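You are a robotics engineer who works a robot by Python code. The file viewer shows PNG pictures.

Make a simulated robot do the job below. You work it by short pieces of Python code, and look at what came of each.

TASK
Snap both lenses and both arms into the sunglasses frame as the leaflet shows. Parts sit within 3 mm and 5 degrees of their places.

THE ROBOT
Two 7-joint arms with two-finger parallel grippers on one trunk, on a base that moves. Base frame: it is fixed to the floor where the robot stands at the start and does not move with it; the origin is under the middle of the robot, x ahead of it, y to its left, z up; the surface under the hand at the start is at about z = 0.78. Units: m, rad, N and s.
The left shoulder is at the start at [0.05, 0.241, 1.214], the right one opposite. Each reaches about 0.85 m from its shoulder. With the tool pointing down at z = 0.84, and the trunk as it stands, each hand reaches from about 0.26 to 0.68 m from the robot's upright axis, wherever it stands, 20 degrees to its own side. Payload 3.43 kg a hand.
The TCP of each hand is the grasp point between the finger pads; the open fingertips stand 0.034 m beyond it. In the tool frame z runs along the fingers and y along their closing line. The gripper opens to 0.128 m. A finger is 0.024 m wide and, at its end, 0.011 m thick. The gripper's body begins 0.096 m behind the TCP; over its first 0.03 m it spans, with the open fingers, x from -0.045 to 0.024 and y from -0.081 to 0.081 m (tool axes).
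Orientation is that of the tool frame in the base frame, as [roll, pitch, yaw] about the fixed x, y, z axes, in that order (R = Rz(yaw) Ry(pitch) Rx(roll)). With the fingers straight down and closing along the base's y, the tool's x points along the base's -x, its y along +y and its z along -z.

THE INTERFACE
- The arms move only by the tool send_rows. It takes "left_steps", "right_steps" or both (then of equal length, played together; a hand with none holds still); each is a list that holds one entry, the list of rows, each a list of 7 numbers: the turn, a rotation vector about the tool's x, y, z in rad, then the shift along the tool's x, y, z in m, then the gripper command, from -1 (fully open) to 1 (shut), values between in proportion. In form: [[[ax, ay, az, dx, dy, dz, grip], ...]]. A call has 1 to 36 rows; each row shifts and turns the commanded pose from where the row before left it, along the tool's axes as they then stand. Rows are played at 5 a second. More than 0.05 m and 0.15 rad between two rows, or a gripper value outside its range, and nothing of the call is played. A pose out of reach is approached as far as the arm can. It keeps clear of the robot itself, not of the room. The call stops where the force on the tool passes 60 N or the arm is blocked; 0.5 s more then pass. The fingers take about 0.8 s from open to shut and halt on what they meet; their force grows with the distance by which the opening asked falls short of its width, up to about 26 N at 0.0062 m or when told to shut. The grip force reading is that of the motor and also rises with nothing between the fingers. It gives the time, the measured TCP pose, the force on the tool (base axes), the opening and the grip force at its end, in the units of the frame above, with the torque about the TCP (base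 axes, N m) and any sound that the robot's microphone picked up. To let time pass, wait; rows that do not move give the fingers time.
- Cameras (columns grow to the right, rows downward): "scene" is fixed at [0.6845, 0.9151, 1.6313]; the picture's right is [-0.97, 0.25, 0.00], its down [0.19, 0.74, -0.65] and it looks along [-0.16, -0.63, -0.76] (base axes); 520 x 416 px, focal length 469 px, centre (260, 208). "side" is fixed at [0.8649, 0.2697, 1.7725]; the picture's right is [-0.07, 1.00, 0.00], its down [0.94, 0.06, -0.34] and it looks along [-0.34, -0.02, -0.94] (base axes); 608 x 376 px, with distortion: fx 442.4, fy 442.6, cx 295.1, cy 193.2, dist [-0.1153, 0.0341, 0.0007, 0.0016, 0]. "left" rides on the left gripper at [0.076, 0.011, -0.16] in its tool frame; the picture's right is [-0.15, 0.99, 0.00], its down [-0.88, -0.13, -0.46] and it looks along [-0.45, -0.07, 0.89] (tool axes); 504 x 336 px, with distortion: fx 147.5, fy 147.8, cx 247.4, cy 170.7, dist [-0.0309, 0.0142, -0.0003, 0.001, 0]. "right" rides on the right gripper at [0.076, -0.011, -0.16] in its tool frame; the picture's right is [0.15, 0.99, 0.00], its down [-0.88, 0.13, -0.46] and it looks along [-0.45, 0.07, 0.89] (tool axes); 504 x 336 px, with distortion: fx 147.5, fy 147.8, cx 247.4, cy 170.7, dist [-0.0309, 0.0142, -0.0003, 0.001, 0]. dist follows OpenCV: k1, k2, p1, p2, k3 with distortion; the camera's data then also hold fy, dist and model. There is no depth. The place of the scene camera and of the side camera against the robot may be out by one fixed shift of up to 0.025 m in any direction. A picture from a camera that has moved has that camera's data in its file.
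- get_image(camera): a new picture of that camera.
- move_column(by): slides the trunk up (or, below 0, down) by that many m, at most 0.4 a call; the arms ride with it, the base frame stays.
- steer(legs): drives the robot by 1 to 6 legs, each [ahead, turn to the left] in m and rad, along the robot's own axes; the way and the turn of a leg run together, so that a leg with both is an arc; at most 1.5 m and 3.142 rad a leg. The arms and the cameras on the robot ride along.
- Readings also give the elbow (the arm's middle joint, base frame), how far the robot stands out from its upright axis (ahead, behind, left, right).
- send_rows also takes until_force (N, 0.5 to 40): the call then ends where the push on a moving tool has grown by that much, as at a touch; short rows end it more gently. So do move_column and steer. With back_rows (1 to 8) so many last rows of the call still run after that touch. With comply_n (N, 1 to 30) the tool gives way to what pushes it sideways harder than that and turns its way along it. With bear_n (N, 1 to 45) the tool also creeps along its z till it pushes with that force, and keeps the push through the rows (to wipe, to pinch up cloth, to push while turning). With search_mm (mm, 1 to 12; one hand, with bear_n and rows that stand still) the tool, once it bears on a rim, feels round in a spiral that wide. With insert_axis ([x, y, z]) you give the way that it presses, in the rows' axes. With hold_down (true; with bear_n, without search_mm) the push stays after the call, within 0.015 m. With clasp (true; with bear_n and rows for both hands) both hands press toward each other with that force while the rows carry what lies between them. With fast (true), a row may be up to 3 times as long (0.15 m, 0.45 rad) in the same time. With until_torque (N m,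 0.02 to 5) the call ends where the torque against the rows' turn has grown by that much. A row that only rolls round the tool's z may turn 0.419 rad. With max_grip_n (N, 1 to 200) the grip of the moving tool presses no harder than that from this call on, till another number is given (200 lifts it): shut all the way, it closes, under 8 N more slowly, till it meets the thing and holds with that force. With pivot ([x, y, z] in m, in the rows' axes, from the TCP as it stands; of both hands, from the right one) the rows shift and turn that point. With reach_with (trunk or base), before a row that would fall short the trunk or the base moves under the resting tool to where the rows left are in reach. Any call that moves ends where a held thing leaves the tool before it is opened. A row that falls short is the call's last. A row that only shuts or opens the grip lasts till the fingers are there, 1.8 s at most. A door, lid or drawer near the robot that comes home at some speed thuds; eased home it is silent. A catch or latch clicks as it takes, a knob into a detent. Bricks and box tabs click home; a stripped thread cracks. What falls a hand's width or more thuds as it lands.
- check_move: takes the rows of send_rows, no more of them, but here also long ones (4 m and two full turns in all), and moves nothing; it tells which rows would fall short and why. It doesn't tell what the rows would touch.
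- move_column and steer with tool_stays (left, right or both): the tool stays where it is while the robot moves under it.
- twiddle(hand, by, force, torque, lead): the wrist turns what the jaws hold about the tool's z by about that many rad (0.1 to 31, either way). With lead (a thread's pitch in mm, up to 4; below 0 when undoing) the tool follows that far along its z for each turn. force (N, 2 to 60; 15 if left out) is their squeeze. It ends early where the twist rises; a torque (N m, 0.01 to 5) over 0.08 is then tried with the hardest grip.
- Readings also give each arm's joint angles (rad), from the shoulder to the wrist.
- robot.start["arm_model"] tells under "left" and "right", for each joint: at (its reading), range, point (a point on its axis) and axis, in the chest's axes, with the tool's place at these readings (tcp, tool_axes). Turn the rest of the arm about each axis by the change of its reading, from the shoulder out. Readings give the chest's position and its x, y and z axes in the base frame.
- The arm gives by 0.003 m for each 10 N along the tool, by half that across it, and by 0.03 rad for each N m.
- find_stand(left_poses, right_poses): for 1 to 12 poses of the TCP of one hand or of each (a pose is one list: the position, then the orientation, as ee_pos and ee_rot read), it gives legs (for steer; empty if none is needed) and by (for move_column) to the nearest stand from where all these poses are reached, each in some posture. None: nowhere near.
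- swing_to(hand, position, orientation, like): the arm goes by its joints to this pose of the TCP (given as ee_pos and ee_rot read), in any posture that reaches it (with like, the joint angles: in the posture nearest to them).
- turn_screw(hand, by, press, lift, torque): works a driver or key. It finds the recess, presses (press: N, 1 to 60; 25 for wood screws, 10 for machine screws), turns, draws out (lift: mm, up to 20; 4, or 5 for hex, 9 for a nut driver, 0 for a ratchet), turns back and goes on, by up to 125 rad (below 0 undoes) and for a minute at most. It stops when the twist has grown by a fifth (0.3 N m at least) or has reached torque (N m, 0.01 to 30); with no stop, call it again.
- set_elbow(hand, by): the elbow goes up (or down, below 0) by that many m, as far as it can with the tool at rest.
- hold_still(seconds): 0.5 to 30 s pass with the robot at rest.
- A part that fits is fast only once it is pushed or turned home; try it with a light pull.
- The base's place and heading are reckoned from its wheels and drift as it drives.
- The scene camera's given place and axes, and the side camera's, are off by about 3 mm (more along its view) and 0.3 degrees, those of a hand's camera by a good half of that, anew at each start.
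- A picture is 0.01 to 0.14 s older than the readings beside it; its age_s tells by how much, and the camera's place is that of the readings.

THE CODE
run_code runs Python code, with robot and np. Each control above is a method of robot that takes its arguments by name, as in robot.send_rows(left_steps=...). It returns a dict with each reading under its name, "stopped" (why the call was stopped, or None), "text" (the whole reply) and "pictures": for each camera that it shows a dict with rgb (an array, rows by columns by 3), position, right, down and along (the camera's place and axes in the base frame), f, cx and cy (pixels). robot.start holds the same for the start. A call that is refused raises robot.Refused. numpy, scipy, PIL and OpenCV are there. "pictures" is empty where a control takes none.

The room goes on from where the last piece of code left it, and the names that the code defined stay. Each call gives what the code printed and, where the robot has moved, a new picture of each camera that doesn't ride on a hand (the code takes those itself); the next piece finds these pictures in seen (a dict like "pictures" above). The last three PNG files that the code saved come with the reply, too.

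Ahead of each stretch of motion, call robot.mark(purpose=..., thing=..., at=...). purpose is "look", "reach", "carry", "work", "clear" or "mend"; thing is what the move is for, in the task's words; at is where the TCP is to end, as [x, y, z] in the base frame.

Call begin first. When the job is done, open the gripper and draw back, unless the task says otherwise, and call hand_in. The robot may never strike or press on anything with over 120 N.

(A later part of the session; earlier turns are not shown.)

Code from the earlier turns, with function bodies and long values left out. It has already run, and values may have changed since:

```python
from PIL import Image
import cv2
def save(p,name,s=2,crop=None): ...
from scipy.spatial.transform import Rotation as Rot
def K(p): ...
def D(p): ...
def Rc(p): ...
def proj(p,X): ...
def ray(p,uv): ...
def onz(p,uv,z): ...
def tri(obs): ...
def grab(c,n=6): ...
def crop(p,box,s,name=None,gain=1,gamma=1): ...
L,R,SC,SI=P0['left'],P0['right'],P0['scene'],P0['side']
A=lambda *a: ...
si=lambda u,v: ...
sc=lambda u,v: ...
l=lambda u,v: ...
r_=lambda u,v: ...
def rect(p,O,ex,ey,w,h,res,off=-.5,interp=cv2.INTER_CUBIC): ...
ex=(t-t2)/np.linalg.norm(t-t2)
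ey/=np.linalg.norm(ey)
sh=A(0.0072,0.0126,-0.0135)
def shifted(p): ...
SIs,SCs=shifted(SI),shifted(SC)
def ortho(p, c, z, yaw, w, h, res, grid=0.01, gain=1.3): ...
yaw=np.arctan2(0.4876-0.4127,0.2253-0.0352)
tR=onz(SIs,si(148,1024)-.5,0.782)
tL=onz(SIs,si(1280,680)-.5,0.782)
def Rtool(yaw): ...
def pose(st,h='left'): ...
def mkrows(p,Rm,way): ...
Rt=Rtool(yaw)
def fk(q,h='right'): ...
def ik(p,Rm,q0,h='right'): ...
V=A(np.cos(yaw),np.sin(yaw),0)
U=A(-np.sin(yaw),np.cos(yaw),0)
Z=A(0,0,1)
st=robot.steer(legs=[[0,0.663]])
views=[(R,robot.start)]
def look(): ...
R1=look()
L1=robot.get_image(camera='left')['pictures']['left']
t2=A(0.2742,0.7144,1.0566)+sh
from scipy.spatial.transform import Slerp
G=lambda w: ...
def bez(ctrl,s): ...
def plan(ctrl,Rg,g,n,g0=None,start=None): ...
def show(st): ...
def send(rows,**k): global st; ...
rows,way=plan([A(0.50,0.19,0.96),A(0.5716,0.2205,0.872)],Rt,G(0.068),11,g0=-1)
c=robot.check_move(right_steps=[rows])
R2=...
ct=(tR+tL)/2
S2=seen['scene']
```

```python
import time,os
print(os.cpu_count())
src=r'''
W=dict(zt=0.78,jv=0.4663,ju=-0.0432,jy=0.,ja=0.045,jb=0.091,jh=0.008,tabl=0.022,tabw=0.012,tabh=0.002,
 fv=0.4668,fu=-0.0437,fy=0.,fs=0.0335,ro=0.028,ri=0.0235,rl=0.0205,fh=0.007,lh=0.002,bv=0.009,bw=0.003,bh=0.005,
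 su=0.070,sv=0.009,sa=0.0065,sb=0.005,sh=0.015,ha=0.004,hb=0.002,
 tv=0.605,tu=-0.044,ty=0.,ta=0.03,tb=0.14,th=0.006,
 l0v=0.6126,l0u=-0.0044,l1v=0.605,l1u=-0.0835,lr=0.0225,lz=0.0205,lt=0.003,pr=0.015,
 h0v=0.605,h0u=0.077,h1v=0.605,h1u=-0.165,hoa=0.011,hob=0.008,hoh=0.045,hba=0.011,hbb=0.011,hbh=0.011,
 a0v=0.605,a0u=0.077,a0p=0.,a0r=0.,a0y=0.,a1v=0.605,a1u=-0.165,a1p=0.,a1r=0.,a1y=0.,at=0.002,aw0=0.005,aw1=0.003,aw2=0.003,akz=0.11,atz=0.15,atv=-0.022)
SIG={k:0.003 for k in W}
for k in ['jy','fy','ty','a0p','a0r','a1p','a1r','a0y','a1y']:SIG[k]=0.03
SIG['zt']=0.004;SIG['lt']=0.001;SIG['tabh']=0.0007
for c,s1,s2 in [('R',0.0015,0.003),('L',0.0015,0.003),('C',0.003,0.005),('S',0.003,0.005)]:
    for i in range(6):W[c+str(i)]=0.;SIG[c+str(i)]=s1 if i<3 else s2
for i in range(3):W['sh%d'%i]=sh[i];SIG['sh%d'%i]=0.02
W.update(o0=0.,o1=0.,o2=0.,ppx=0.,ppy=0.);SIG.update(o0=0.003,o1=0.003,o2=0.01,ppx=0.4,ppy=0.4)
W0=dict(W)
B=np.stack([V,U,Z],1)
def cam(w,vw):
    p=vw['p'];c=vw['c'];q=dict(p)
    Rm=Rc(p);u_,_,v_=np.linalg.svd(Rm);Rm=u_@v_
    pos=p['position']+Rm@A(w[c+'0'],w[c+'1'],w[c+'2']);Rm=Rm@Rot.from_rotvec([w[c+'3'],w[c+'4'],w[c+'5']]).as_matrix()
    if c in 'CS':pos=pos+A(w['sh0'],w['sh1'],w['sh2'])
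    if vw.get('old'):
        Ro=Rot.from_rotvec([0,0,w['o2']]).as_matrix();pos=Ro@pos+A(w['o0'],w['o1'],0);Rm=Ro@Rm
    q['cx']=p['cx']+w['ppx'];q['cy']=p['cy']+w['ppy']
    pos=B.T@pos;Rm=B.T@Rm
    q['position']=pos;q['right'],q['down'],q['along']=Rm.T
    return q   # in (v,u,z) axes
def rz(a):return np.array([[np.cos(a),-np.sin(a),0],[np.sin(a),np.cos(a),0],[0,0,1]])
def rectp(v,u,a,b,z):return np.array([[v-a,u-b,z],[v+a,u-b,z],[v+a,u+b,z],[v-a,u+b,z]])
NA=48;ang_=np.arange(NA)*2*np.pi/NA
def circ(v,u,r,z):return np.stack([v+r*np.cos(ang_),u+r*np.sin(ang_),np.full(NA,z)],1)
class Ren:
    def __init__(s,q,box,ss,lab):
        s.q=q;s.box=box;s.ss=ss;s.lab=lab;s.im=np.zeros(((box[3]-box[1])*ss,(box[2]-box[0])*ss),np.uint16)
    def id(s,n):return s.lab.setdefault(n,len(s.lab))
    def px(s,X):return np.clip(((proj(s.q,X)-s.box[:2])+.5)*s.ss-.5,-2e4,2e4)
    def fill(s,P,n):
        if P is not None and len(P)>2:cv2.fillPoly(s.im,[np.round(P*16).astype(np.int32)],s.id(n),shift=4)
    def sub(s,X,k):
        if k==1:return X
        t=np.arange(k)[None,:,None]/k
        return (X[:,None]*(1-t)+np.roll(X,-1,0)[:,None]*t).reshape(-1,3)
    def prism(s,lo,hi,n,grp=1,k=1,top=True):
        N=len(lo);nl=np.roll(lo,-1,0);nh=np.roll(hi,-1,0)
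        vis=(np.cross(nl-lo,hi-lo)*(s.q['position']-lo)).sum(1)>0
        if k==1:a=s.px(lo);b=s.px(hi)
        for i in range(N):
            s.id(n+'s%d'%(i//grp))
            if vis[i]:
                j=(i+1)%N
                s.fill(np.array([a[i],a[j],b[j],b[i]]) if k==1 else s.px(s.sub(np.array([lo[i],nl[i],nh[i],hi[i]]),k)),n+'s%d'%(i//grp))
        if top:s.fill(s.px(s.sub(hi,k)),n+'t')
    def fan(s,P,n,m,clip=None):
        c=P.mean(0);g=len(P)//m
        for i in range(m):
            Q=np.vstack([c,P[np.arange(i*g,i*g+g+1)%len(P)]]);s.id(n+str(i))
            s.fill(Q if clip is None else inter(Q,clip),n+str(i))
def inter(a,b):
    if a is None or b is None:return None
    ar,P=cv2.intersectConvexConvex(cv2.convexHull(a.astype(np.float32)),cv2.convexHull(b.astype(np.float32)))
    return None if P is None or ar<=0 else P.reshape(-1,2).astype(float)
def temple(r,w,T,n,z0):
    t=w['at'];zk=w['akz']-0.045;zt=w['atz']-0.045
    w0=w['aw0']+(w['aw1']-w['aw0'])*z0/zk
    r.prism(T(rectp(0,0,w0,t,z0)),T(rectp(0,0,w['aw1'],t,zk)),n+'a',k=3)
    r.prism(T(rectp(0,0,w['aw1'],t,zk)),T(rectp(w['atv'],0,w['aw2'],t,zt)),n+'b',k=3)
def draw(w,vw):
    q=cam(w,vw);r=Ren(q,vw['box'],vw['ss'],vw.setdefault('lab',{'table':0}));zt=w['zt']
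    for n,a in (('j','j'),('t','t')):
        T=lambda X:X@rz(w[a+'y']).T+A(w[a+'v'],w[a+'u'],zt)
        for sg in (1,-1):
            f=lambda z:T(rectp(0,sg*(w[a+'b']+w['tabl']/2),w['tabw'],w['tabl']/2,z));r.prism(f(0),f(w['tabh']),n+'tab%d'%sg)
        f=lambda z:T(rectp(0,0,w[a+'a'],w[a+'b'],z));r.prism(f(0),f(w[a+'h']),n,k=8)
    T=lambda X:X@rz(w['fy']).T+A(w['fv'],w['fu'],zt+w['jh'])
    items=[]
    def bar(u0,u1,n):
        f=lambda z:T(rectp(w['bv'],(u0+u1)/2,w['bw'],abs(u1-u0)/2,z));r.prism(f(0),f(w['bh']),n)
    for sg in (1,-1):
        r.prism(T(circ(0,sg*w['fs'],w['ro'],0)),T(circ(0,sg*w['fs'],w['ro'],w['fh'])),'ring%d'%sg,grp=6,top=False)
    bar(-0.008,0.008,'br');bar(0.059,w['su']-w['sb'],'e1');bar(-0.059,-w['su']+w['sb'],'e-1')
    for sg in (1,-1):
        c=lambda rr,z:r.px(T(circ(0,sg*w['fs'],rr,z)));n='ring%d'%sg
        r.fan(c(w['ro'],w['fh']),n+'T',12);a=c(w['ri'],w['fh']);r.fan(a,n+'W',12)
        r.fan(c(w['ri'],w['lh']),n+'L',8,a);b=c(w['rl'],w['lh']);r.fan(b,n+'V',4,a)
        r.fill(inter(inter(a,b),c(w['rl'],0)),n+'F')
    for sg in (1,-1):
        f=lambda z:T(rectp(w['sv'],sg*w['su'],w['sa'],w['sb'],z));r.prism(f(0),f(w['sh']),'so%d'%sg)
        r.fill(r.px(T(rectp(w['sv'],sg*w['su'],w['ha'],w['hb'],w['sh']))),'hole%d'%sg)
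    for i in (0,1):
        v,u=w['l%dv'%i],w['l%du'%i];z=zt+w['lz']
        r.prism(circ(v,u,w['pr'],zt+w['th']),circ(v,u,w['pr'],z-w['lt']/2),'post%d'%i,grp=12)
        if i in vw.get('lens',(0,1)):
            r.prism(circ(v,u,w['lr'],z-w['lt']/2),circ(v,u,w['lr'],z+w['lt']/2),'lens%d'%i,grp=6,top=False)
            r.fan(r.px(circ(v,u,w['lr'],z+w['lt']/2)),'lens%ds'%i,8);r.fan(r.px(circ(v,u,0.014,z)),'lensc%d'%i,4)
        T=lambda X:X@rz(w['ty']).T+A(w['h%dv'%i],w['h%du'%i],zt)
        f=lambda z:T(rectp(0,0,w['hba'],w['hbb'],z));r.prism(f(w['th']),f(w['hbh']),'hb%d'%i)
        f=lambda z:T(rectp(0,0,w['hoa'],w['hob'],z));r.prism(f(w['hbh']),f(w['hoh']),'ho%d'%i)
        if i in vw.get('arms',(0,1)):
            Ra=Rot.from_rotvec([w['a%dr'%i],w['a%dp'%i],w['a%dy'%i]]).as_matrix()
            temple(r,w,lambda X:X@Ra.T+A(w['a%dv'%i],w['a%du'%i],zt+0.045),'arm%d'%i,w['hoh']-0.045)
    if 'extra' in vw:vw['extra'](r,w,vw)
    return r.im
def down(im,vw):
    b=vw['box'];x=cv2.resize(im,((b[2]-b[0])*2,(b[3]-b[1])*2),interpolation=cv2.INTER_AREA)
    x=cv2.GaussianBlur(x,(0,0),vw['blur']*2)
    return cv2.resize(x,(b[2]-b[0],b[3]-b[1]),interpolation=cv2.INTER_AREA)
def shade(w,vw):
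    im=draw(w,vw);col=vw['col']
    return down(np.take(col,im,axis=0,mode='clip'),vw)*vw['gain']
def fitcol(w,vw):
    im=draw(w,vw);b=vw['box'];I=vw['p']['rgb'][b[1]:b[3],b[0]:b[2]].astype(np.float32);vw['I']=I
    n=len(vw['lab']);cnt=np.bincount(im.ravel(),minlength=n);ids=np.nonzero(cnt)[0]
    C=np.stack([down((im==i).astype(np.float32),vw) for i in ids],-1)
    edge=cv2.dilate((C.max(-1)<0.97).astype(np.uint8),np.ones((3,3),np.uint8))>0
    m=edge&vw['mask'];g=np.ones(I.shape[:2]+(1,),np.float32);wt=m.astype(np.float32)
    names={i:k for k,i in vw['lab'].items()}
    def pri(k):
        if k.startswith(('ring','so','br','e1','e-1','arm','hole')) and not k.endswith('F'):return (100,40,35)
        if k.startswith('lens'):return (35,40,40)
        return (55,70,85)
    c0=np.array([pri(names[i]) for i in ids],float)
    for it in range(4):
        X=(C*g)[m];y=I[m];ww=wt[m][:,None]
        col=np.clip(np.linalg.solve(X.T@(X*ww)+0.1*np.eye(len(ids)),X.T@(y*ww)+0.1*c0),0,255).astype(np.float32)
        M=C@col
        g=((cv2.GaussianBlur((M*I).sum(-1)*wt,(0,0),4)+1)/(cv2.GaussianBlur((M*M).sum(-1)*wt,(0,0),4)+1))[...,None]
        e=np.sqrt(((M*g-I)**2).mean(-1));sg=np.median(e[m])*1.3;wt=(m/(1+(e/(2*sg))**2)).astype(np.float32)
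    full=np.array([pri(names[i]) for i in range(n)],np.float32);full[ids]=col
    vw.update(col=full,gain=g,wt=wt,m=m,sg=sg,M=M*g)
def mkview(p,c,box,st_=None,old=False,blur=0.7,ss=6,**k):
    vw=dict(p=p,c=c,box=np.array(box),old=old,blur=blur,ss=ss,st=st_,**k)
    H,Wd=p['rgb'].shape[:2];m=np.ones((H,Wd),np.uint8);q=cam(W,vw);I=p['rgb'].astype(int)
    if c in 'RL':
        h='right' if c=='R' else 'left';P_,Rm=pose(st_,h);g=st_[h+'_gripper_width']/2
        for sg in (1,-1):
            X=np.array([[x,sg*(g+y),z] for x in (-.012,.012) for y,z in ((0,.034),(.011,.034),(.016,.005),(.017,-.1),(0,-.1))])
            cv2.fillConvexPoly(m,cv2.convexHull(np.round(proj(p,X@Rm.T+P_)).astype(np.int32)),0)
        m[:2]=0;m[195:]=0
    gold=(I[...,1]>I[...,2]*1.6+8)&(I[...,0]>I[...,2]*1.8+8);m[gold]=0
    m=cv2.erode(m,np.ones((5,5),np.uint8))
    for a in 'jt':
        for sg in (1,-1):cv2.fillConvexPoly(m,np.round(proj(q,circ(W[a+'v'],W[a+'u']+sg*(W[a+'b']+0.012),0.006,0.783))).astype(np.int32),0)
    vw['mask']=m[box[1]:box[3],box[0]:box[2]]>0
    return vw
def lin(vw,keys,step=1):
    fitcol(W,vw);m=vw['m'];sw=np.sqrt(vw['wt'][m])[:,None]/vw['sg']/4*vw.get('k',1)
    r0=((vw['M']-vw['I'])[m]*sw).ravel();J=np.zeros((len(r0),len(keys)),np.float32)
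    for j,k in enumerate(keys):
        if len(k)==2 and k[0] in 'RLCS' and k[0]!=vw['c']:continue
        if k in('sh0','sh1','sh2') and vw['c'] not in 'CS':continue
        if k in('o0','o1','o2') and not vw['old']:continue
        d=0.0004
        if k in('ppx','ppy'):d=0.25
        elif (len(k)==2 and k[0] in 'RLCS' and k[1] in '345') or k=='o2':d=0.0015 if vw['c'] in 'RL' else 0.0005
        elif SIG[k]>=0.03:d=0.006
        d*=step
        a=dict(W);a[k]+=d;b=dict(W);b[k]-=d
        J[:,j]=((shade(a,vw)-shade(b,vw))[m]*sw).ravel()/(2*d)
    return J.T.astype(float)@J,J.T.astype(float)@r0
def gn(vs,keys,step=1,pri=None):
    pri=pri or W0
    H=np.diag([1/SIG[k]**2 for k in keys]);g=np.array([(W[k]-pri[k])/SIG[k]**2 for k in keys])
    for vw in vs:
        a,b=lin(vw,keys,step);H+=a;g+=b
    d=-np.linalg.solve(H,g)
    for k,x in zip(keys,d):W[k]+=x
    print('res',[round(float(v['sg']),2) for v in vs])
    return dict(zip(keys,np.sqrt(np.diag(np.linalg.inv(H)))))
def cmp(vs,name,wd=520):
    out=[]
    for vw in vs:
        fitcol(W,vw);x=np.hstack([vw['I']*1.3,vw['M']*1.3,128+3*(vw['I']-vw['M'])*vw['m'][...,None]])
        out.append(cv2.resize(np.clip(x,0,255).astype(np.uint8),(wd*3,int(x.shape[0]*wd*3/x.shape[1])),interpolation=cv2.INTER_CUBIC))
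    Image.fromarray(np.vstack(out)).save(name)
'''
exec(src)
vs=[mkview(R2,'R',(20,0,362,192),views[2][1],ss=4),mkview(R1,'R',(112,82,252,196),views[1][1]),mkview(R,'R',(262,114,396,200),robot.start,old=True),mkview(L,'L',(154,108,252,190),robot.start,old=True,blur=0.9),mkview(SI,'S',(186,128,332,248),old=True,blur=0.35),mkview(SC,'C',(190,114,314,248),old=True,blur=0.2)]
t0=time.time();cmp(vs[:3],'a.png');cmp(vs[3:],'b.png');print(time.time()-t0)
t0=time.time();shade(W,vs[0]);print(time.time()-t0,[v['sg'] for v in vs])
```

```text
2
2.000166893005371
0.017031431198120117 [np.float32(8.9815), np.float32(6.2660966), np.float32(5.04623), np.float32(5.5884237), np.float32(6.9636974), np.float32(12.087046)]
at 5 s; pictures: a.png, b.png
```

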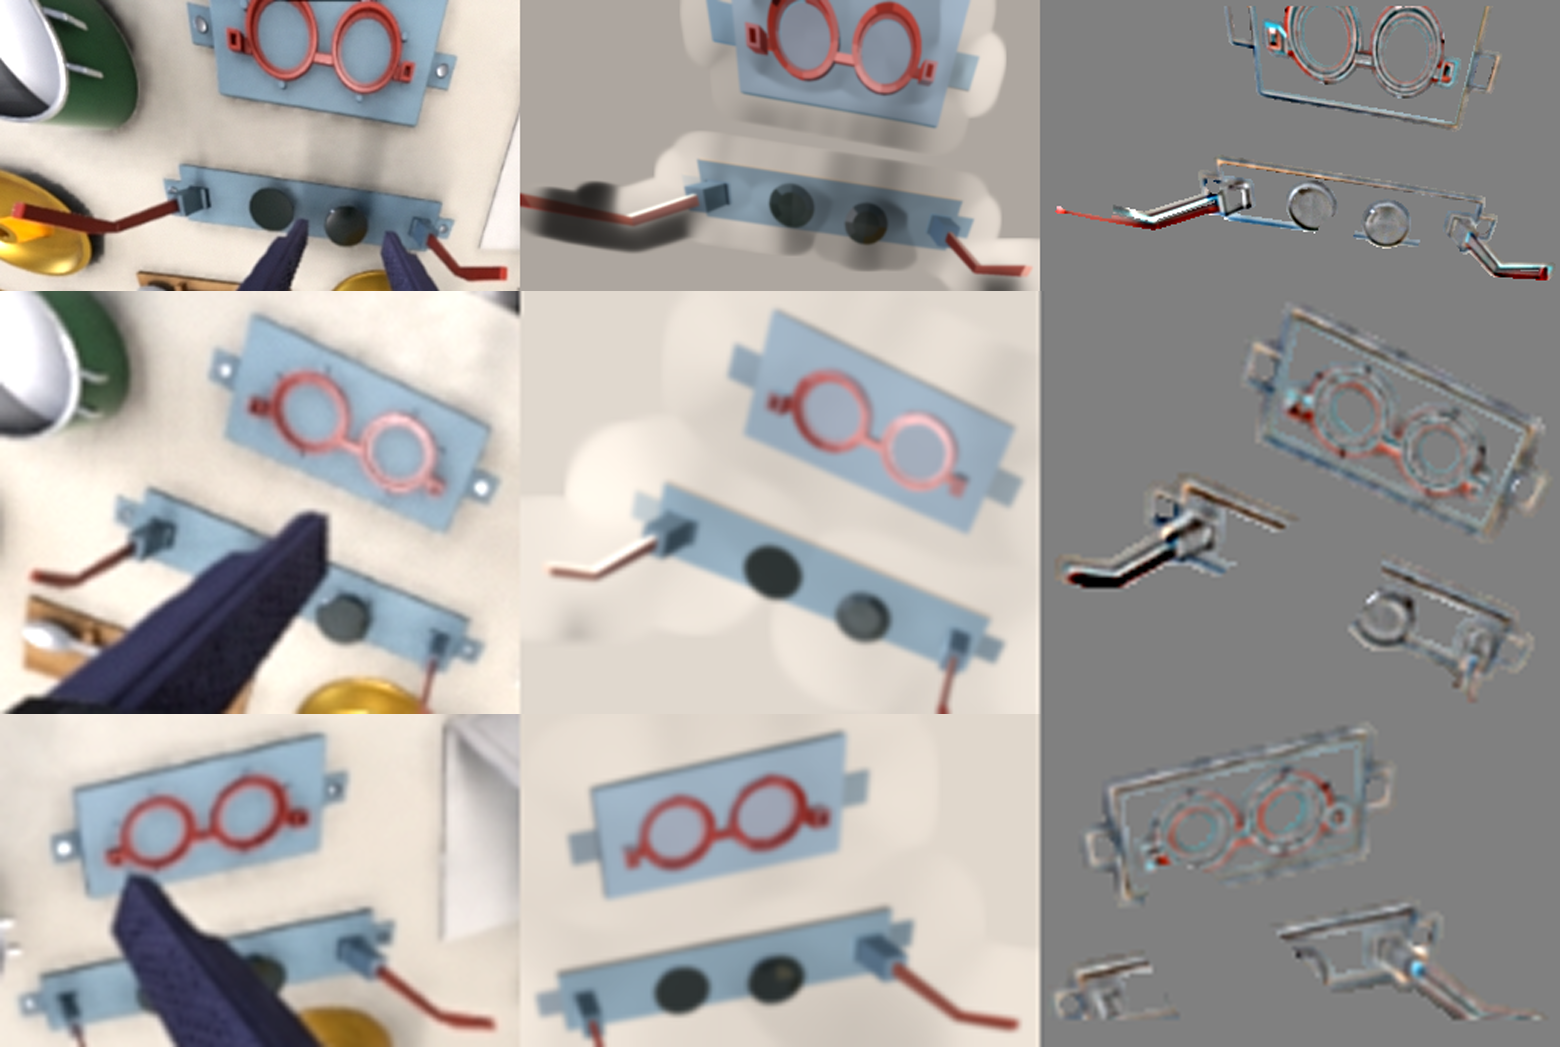

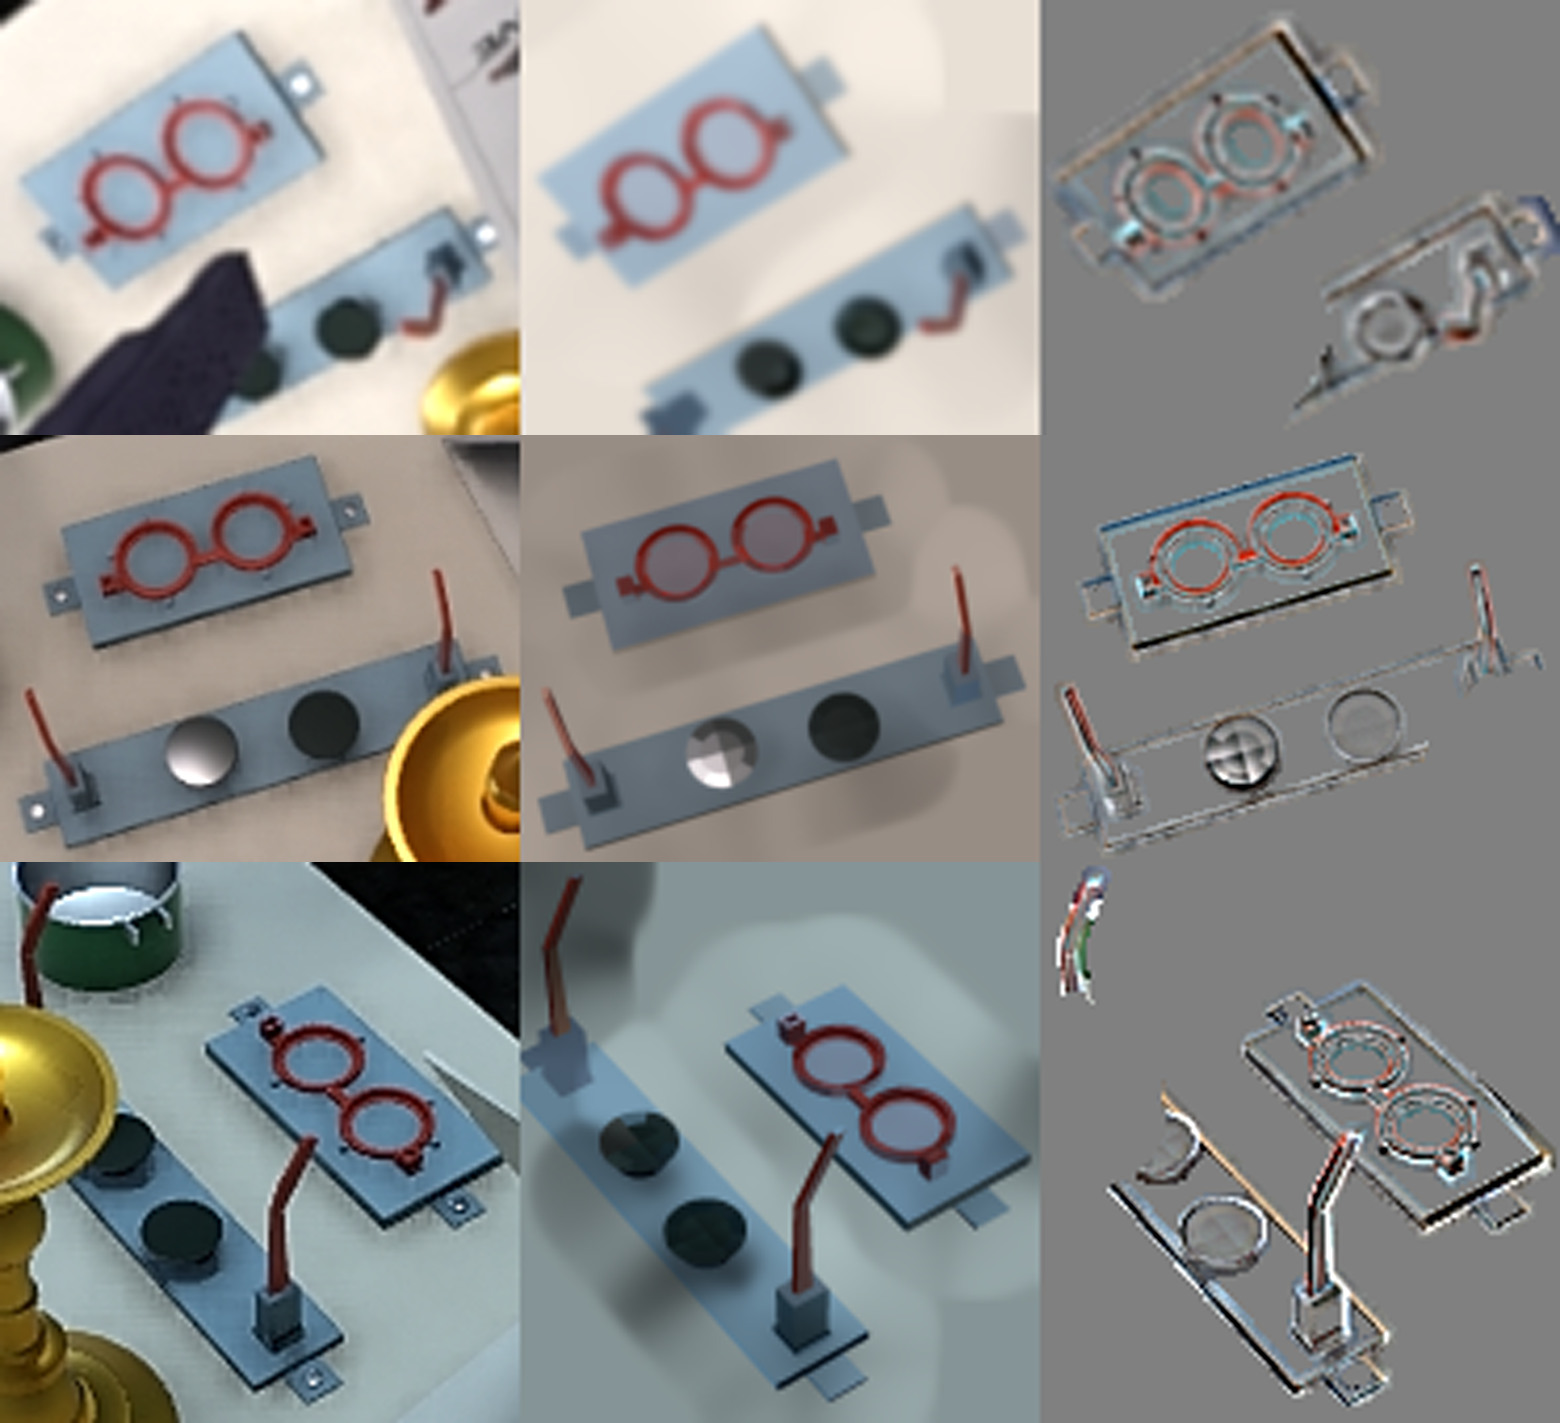

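```python
def down(im,vw):
    b=vw['box'];x=cv2.resize(im,((b[2]-b[0])*2,(b[3]-b[1])*2),interpolation=cv2.INTER_AREA)
    x=cv2.GaussianBlur(x,(0,0),vw['blur']*2)
    x=cv2.resize(x,(b[2]-b[0],b[3]-b[1]),interpolation=cv2.INTER_AREA)
    if vw.get('sharp'):x=x+vw['sharp']*(x-cv2.GaussianBlur(x,(0,0),1.0))
    return x
vs[5]['sharp']=0.7;vs[4]['sharp']=0.3
vs[5]['mask'][:32,:45]=False
vs[0]['mask'][:,:72]=False
keys=list(W)
t0=time.time()
for it in range(6):
    sd=gn(vs,keys,2 if it<3 else 1)
print(time.time()-t0)
def pw(ks=None):print(', '.join('%s %.1f(%.1f)'%(k,W[k]*1000,sd.get(k,0)*1000) for k in (ks or W)))
pw()
```

```text
res [8.65, 6.27, 5.05, 5.59, 7.5, 12.53]
res [7.52, 5.79, 4.85, 5.08, 6.94, 11.23]
res [6.75, 5.4, 4.65, 4.94, 6.6, 10.97]
res [6.34, 5.27, 4.68, 4.84, 6.28, 10.47]
res [6.06, 5.09, 4.61, 4.79, 6.28, 10.06]
res [6.01, 4.86, 4.51, 4.66, 6.06, 9.71]
71.08333539962769
zt 780.9(0.1), jv 466.8(0.1), ju -43.7(0.1), jy 5.1(0.5), ja 45.2(0.0), jb 90.0(0.1), jh 9.5(0.1), tabl 21.7(0.1), tabw 12.1(0.1), tabh 1.7(0.1), fv 466.6(0.1), fu -43.8(0.1), fy 5.9(0.5), fs 33.8(0.0), ro 28.1(0.0), ri 24.2(0.0), rl 20.5(0.0), fh 6.0(0.1), lh 0.6(0.1), bv 9.6(0.1), bw 3.5(0.1), bh 5.3(0.2), su 68.6(0.1), sv 9.9(0.1), sa 5.7(0.1), sb 4.6(0.1), sh 13.3(0.2), ha 3.4(0.1), hb 2.2(0.1), tv 606.6(0.1), tu -43.1(0.1), ty 2.4(0.4), ta 30.0(0.0), tb 139.8(0.1), th 5.8(0.1), l0v 613.6(0.1), l0u -3.9(0.1), l1v 606.7(0.1), l1u -82.6(0.1), lr 22.7(0.1), lz 20.3(0.1), lt 4.1(0.2), pr 18.6(0.2), h0v 606.1(0.1), h0u 77.6(0.1), h1v 606.0(0.1), h1u -163.8(0.1), hoa 11.6(0.1), hob 5.9(0.1), hoh 45.1(0.1), hba 10.6(0.2), hbb 10.4(0.2), hbh 9.4(0.3), a0v 605.8(0.1), a0u 77.3(0.1), a0p 3.3(1.6), a0r -2.2(1.5), a0y 21.8(3.7), a1v 606.6(0.1), a1u -164.4(0.1), a1p 0.1(1.9), a1r -3.7(1.8), a1y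 -0.2(8.3), at 0.9(0.0), aw0 6.3(0.1), aw1 4.2(0.0), aw2 4.3(0.1), akz 110.4(0.1), atz 148.5(0.2), atv -21.7(0.1), R0 0.2(0.1), R1 -1.0(0.1), R2 0.2(0.0), R3 0.5(0.2), R4 -1.1(0.2), R5 3.4(0.2), L0 0.9(0.2), L1 -0.4(0.2), L2 -3.1(0.2), L3 1.4(0.5), L4 0.7(0.5), L5 0.1(0.5), C0 0.2(0.2), C1 0.0(0.2), C2 0.7(0.2), C3 1.1(0.2), C4 0.6(0.2), C5 -0.7(0.3), S0 0.8(0.3), S1 2.4(0.2), S2 0.7(0.2), S3 1.1(0.2), S4 -0.3(0.2), S5 -0.4(0.2), sh0 7.2(0.2), sh1 12.2(0.1), sh2 -13.0(0.2), o0 -0.0(0.1), o1 -0.3(0.1), o2 1.6(0.1), ppx 160.2(46.7), ppy -377.7(41.7)
at 5 s; pictures: none, as the robot has not moved
```

```python
for vw in vs:
    fitcol(W,vw);best=[]
    for bl in (0.15,0.3,0.45,0.6,0.75):
        for s_ in (0,0.3,0.6,1.0):
            vw['blur']=bl;vw['sharp']=s_
            e=(((shade(W,vw)-vw['I'])**2).mean(-1)*vw['wt']).sum();best.append((float(e),bl,s_))
    _,vw['blur'],vw['sharp']=min(best);print(min(best))
for it in range(7):
    sd=gn(vs,keys)
pw();cmp(vs[:3],'a.png');cmp(vs[3:],'b.png')
```

```text
(330848.28125, 0.75, 0)
(75063.0859375, 0.75, 0)
(49854.75, 0.75, 0)
(52298.73046875, 0.75, 0)
(134656.140625, 0.45, 0.3)
(259924.71875, 0.15, 0.6)
res [5.74, 4.75, 4.47, 4.52, 5.67, 9.42]
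res [5.65, 4.72, 4.46, 4.52, 5.44, 8.75]
res [5.47, 4.67, 4.43, 4.48, 5.27, 8.7]
res [5.44, 4.74, 4.44, 4.39, 5.2, 8.63]
res [5.32, 4.75, 4.45, 4.43, 5.11, 8.56]
res [5.26, 4.7, 4.38, 4.41, 5.06, 8.46]
res [5.19, 4.71, 4.41, 4.43, 5.01, 8.54]
zt 781.2(0.1), jv 466.9(0.0), ju -43.6(0.1), jy 4.9(0.4), ja 45.2(0.0), jb 89.9(0.0), jh 10.1(0.1), tabl 21.9(0.1), tabw 12.1(0.1), tabh 1.3(0.1), fv 466.7(0.0), fu -43.7(0.1), fy 5.8(0.5), fs 33.7(0.0), ro 28.0(0.0), ri 24.2(0.0), rl 20.5(0.0), fh 6.0(0.1), lh 0.7(0.1), bv 9.6(0.1), bw 3.6(0.1), bh 5.7(0.2), su 68.4(0.1), sv 9.9(0.1), sa 5.7(0.1), sb 4.7(0.1), sh 13.0(0.2), ha 3.2(0.1), hb 2.1(0.1), tv 607.3(0.1), tu -42.8(0.1), ty 4.2(0.3), ta 29.8(0.0), tb 139.7(0.1), th 5.5(0.1), l0v 614.2(0.1), l0u -3.8(0.1), l1v 607.5(0.1), l1u -82.9(0.1), lr 22.6(0.0), lz 20.5(0.1), lt 3.5(0.2), pr 20.8(0.1), h0v 606.8(0.1), h0u 77.9(0.1), h1v 607.5(0.1), h1u -163.5(0.1), hoa 10.7(0.1), hob 5.7(0.1), hoh 44.8(0.1), hba 10.7(0.1), hbb 10.0(0.1), hbh 8.7(0.2), a0v 605.7(0.1), a0u 77.3(0.1), a0p 5.2(1.3), a0r -4.6(1.4), a0y 23.0(3.5), a1v 607.3(0.1), a1u -163.7(0.1), a1p 2.4(1.4), a1r 1.1(1.9), a1y 2.7(3.4), at 0.7(0.0), aw0 6.3(0.1), aw1 4.3(0.0), aw2 4.4(0.1), akz 109.8(0.1), atz 147.5(0.1), atv -21.5(0.1), R0 0.2(0.1), R1 -1.5(0.1), R2 0.1(0.0), R3 0.5(0.2), R4 -1.5(0.2), R5 3.8(0.1), L0 0.9(0.2), L1 -0.9(0.2), L2 -3.5(0.2), L3 1.8(0.4), L4 0.5(0.4), L5 0.7(0.5), C0 -0.4(0.2), C1 -0.1(0.2), C2 -0.2(0.2), C3 1.6(0.1), C4 0.8(0.2), C5 -1.0(0.2), S0 0.6(0.2), S1 3.6(0.2), S2 1.4(0.2), S3 2.0(0.2), S4 -0.4(0.2), S5 -0.8(0.2), sh0 7.1(0.1), sh1 12.6(0.1), sh2 -12.9(0.1), o0 -0.0(0.1), o1 -0.7(0.1), o2 2.3(0.1), ppx 78.8(40.2), ppy -650.3(35.5)
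at 5 s; pictures: a.png, b.png
```

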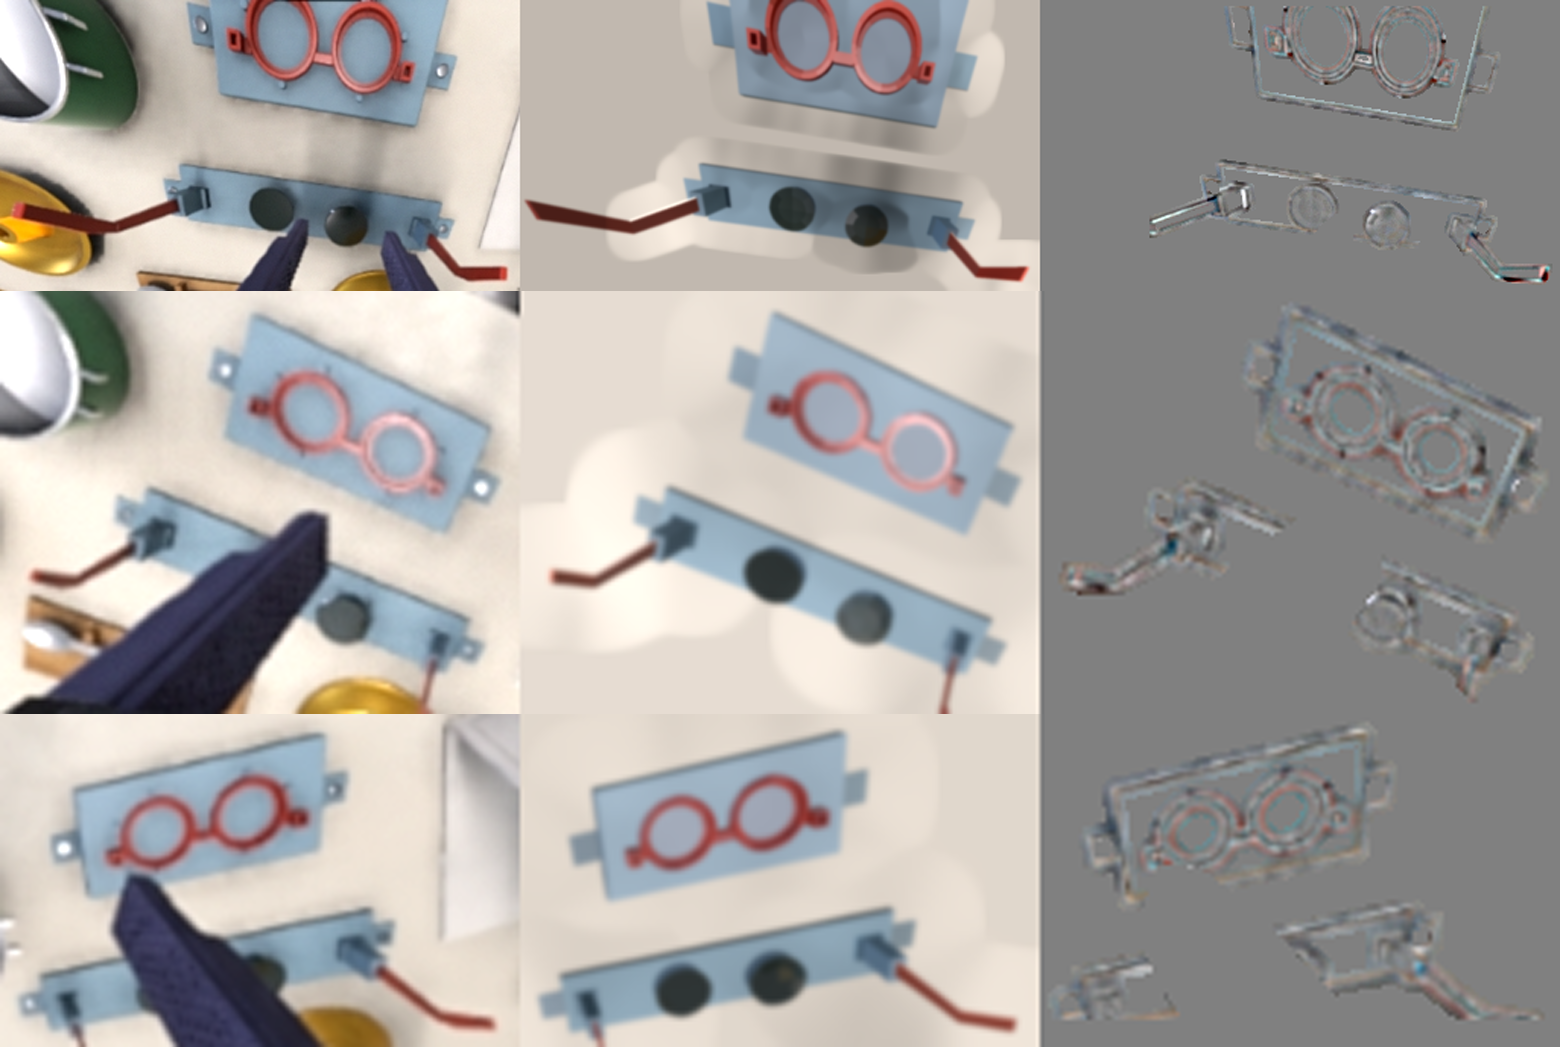

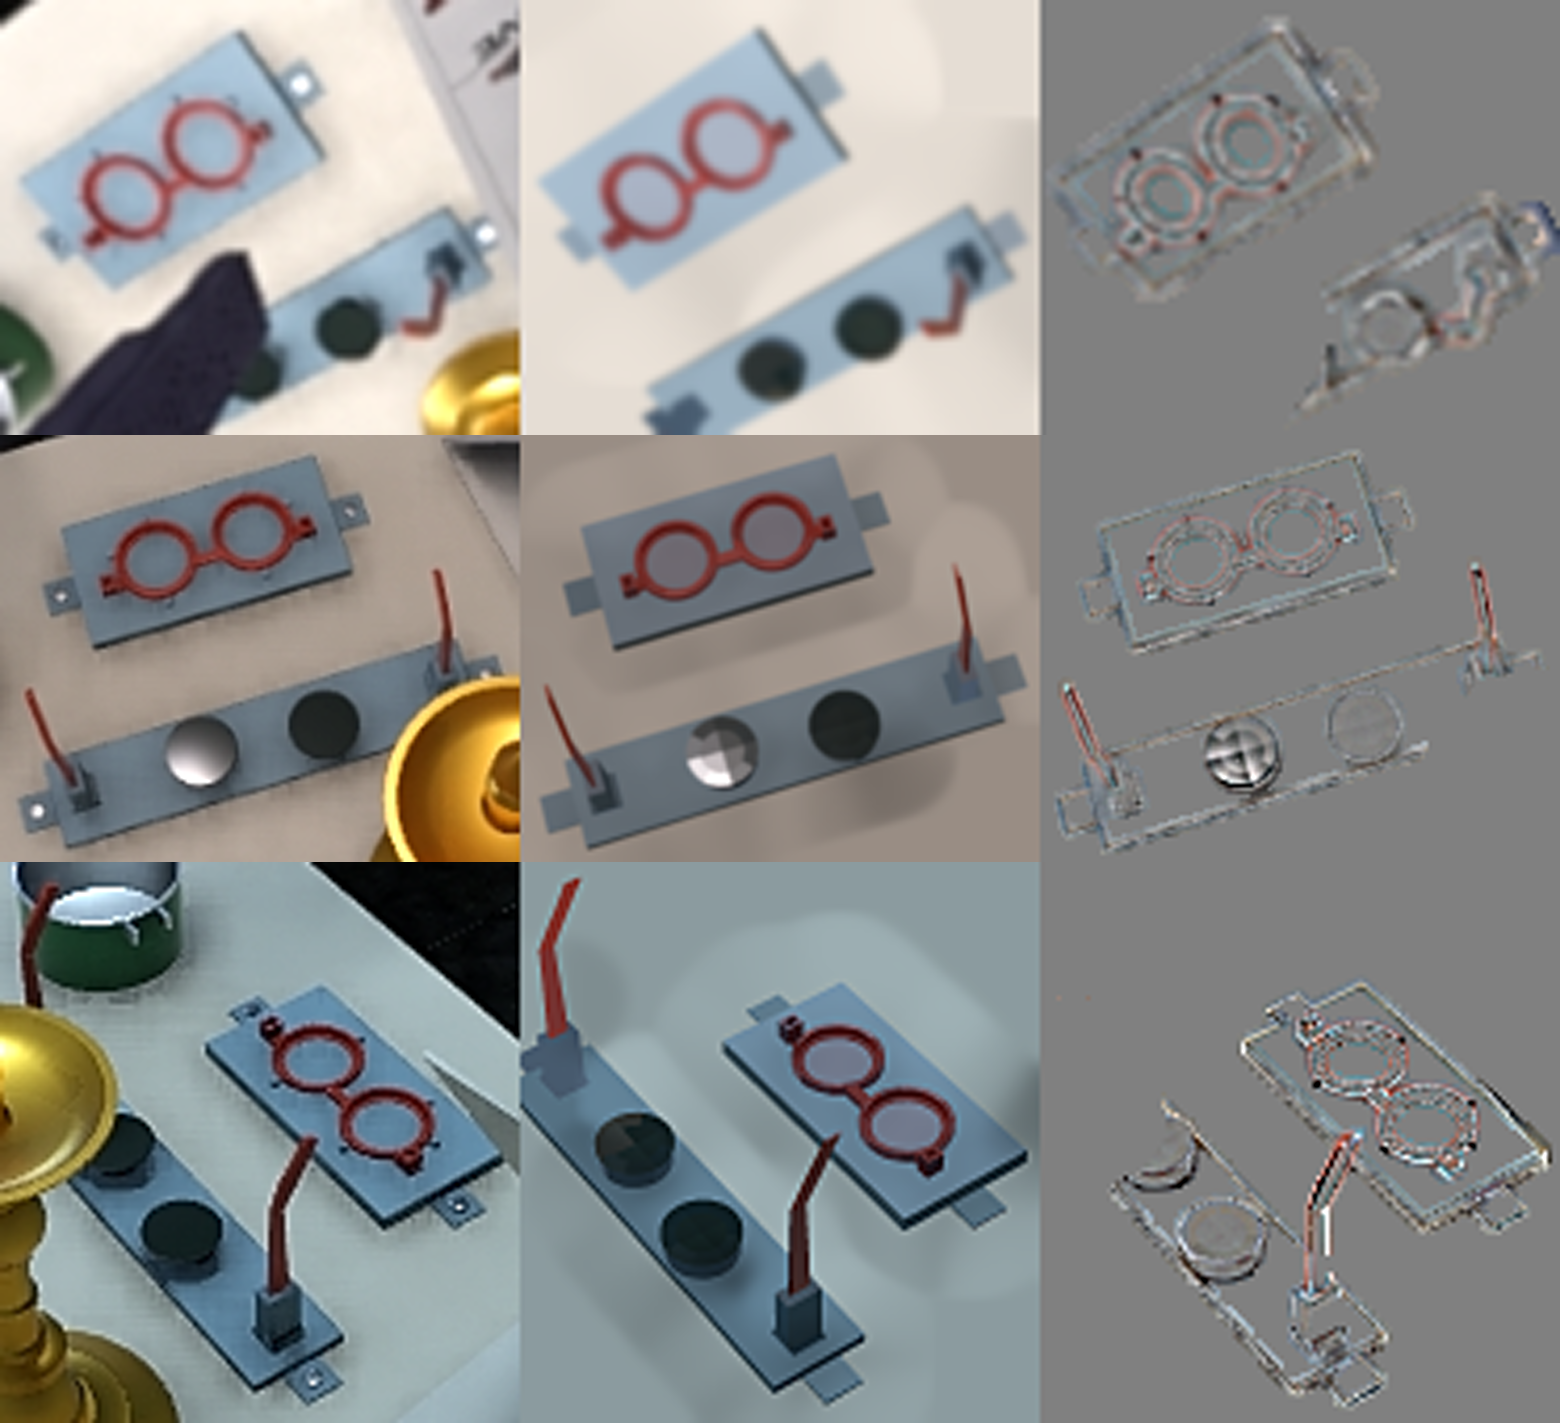

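```python
Pw=lambda v,u,z:B@A(v,u,z)
qS=cam(W,vs[4]);qC=cam(W,vs[5])
lampc=tri([(qC,A(550,515)/3-.5),(qS,A(990,692)/3-.5)])[0]
print(lampc,[np.linalg.norm(onz(qS,A(*x)/3-.5,lampc[2])-lampc).round(4) for x in [(881,692),(1099,692),(990,587),(990,798)]])
RL=Rtool(yaw-np.radians(60))
rows,way=plan([Pw(0.6135,-0.004,0.8335)],RL,G(0.068),14)
print(np.abs(np.array(rows)[:,:3]).max())
c=robot.check_move(right_steps=[rows]);print(c['text'])
if 'short' not in c['text'] and np.hypot(lampc[0]-0.6135,lampc[1]+0.004)>0.146:
    send(rows);R3=look();save(R3,'a.png',3);crop(R3,(195,120,305,190),13,'b.png',1.3)
    C3=robot.get_image(camera='scene')['pictures']['scene'];crop(C3,(200,165,270,235),16,'c.png',2,0.8)
```

```text
[0.74977322 0.05804931 1.03193766] [np.float64(0.0614), np.float64(0.0618), np.float64(0.0623), np.float64(0.0608)]
0.13847043849591334
every row is in reach
t 8.1 stop None pos [0.5713 0.2201 0.8338] v,u 0.6122 -0.0046 roterr [ 0.0044 -0.0028 -1.0489] F [-0.4, 0.2, 0.4] M [0.0, -0.04, 0.0] w 0.0682 0.1 elbow [0.4704, -0.0574, 1.1277] chest [0.0001, -0.0002, 1.2141] [-0.0027, -0.0024, 0.67]
  > right joints allow a turn about the tool's z of: [4.189, -1.745]
at 8 s; pictures: scene, side, a.png, b.png, c.png
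```

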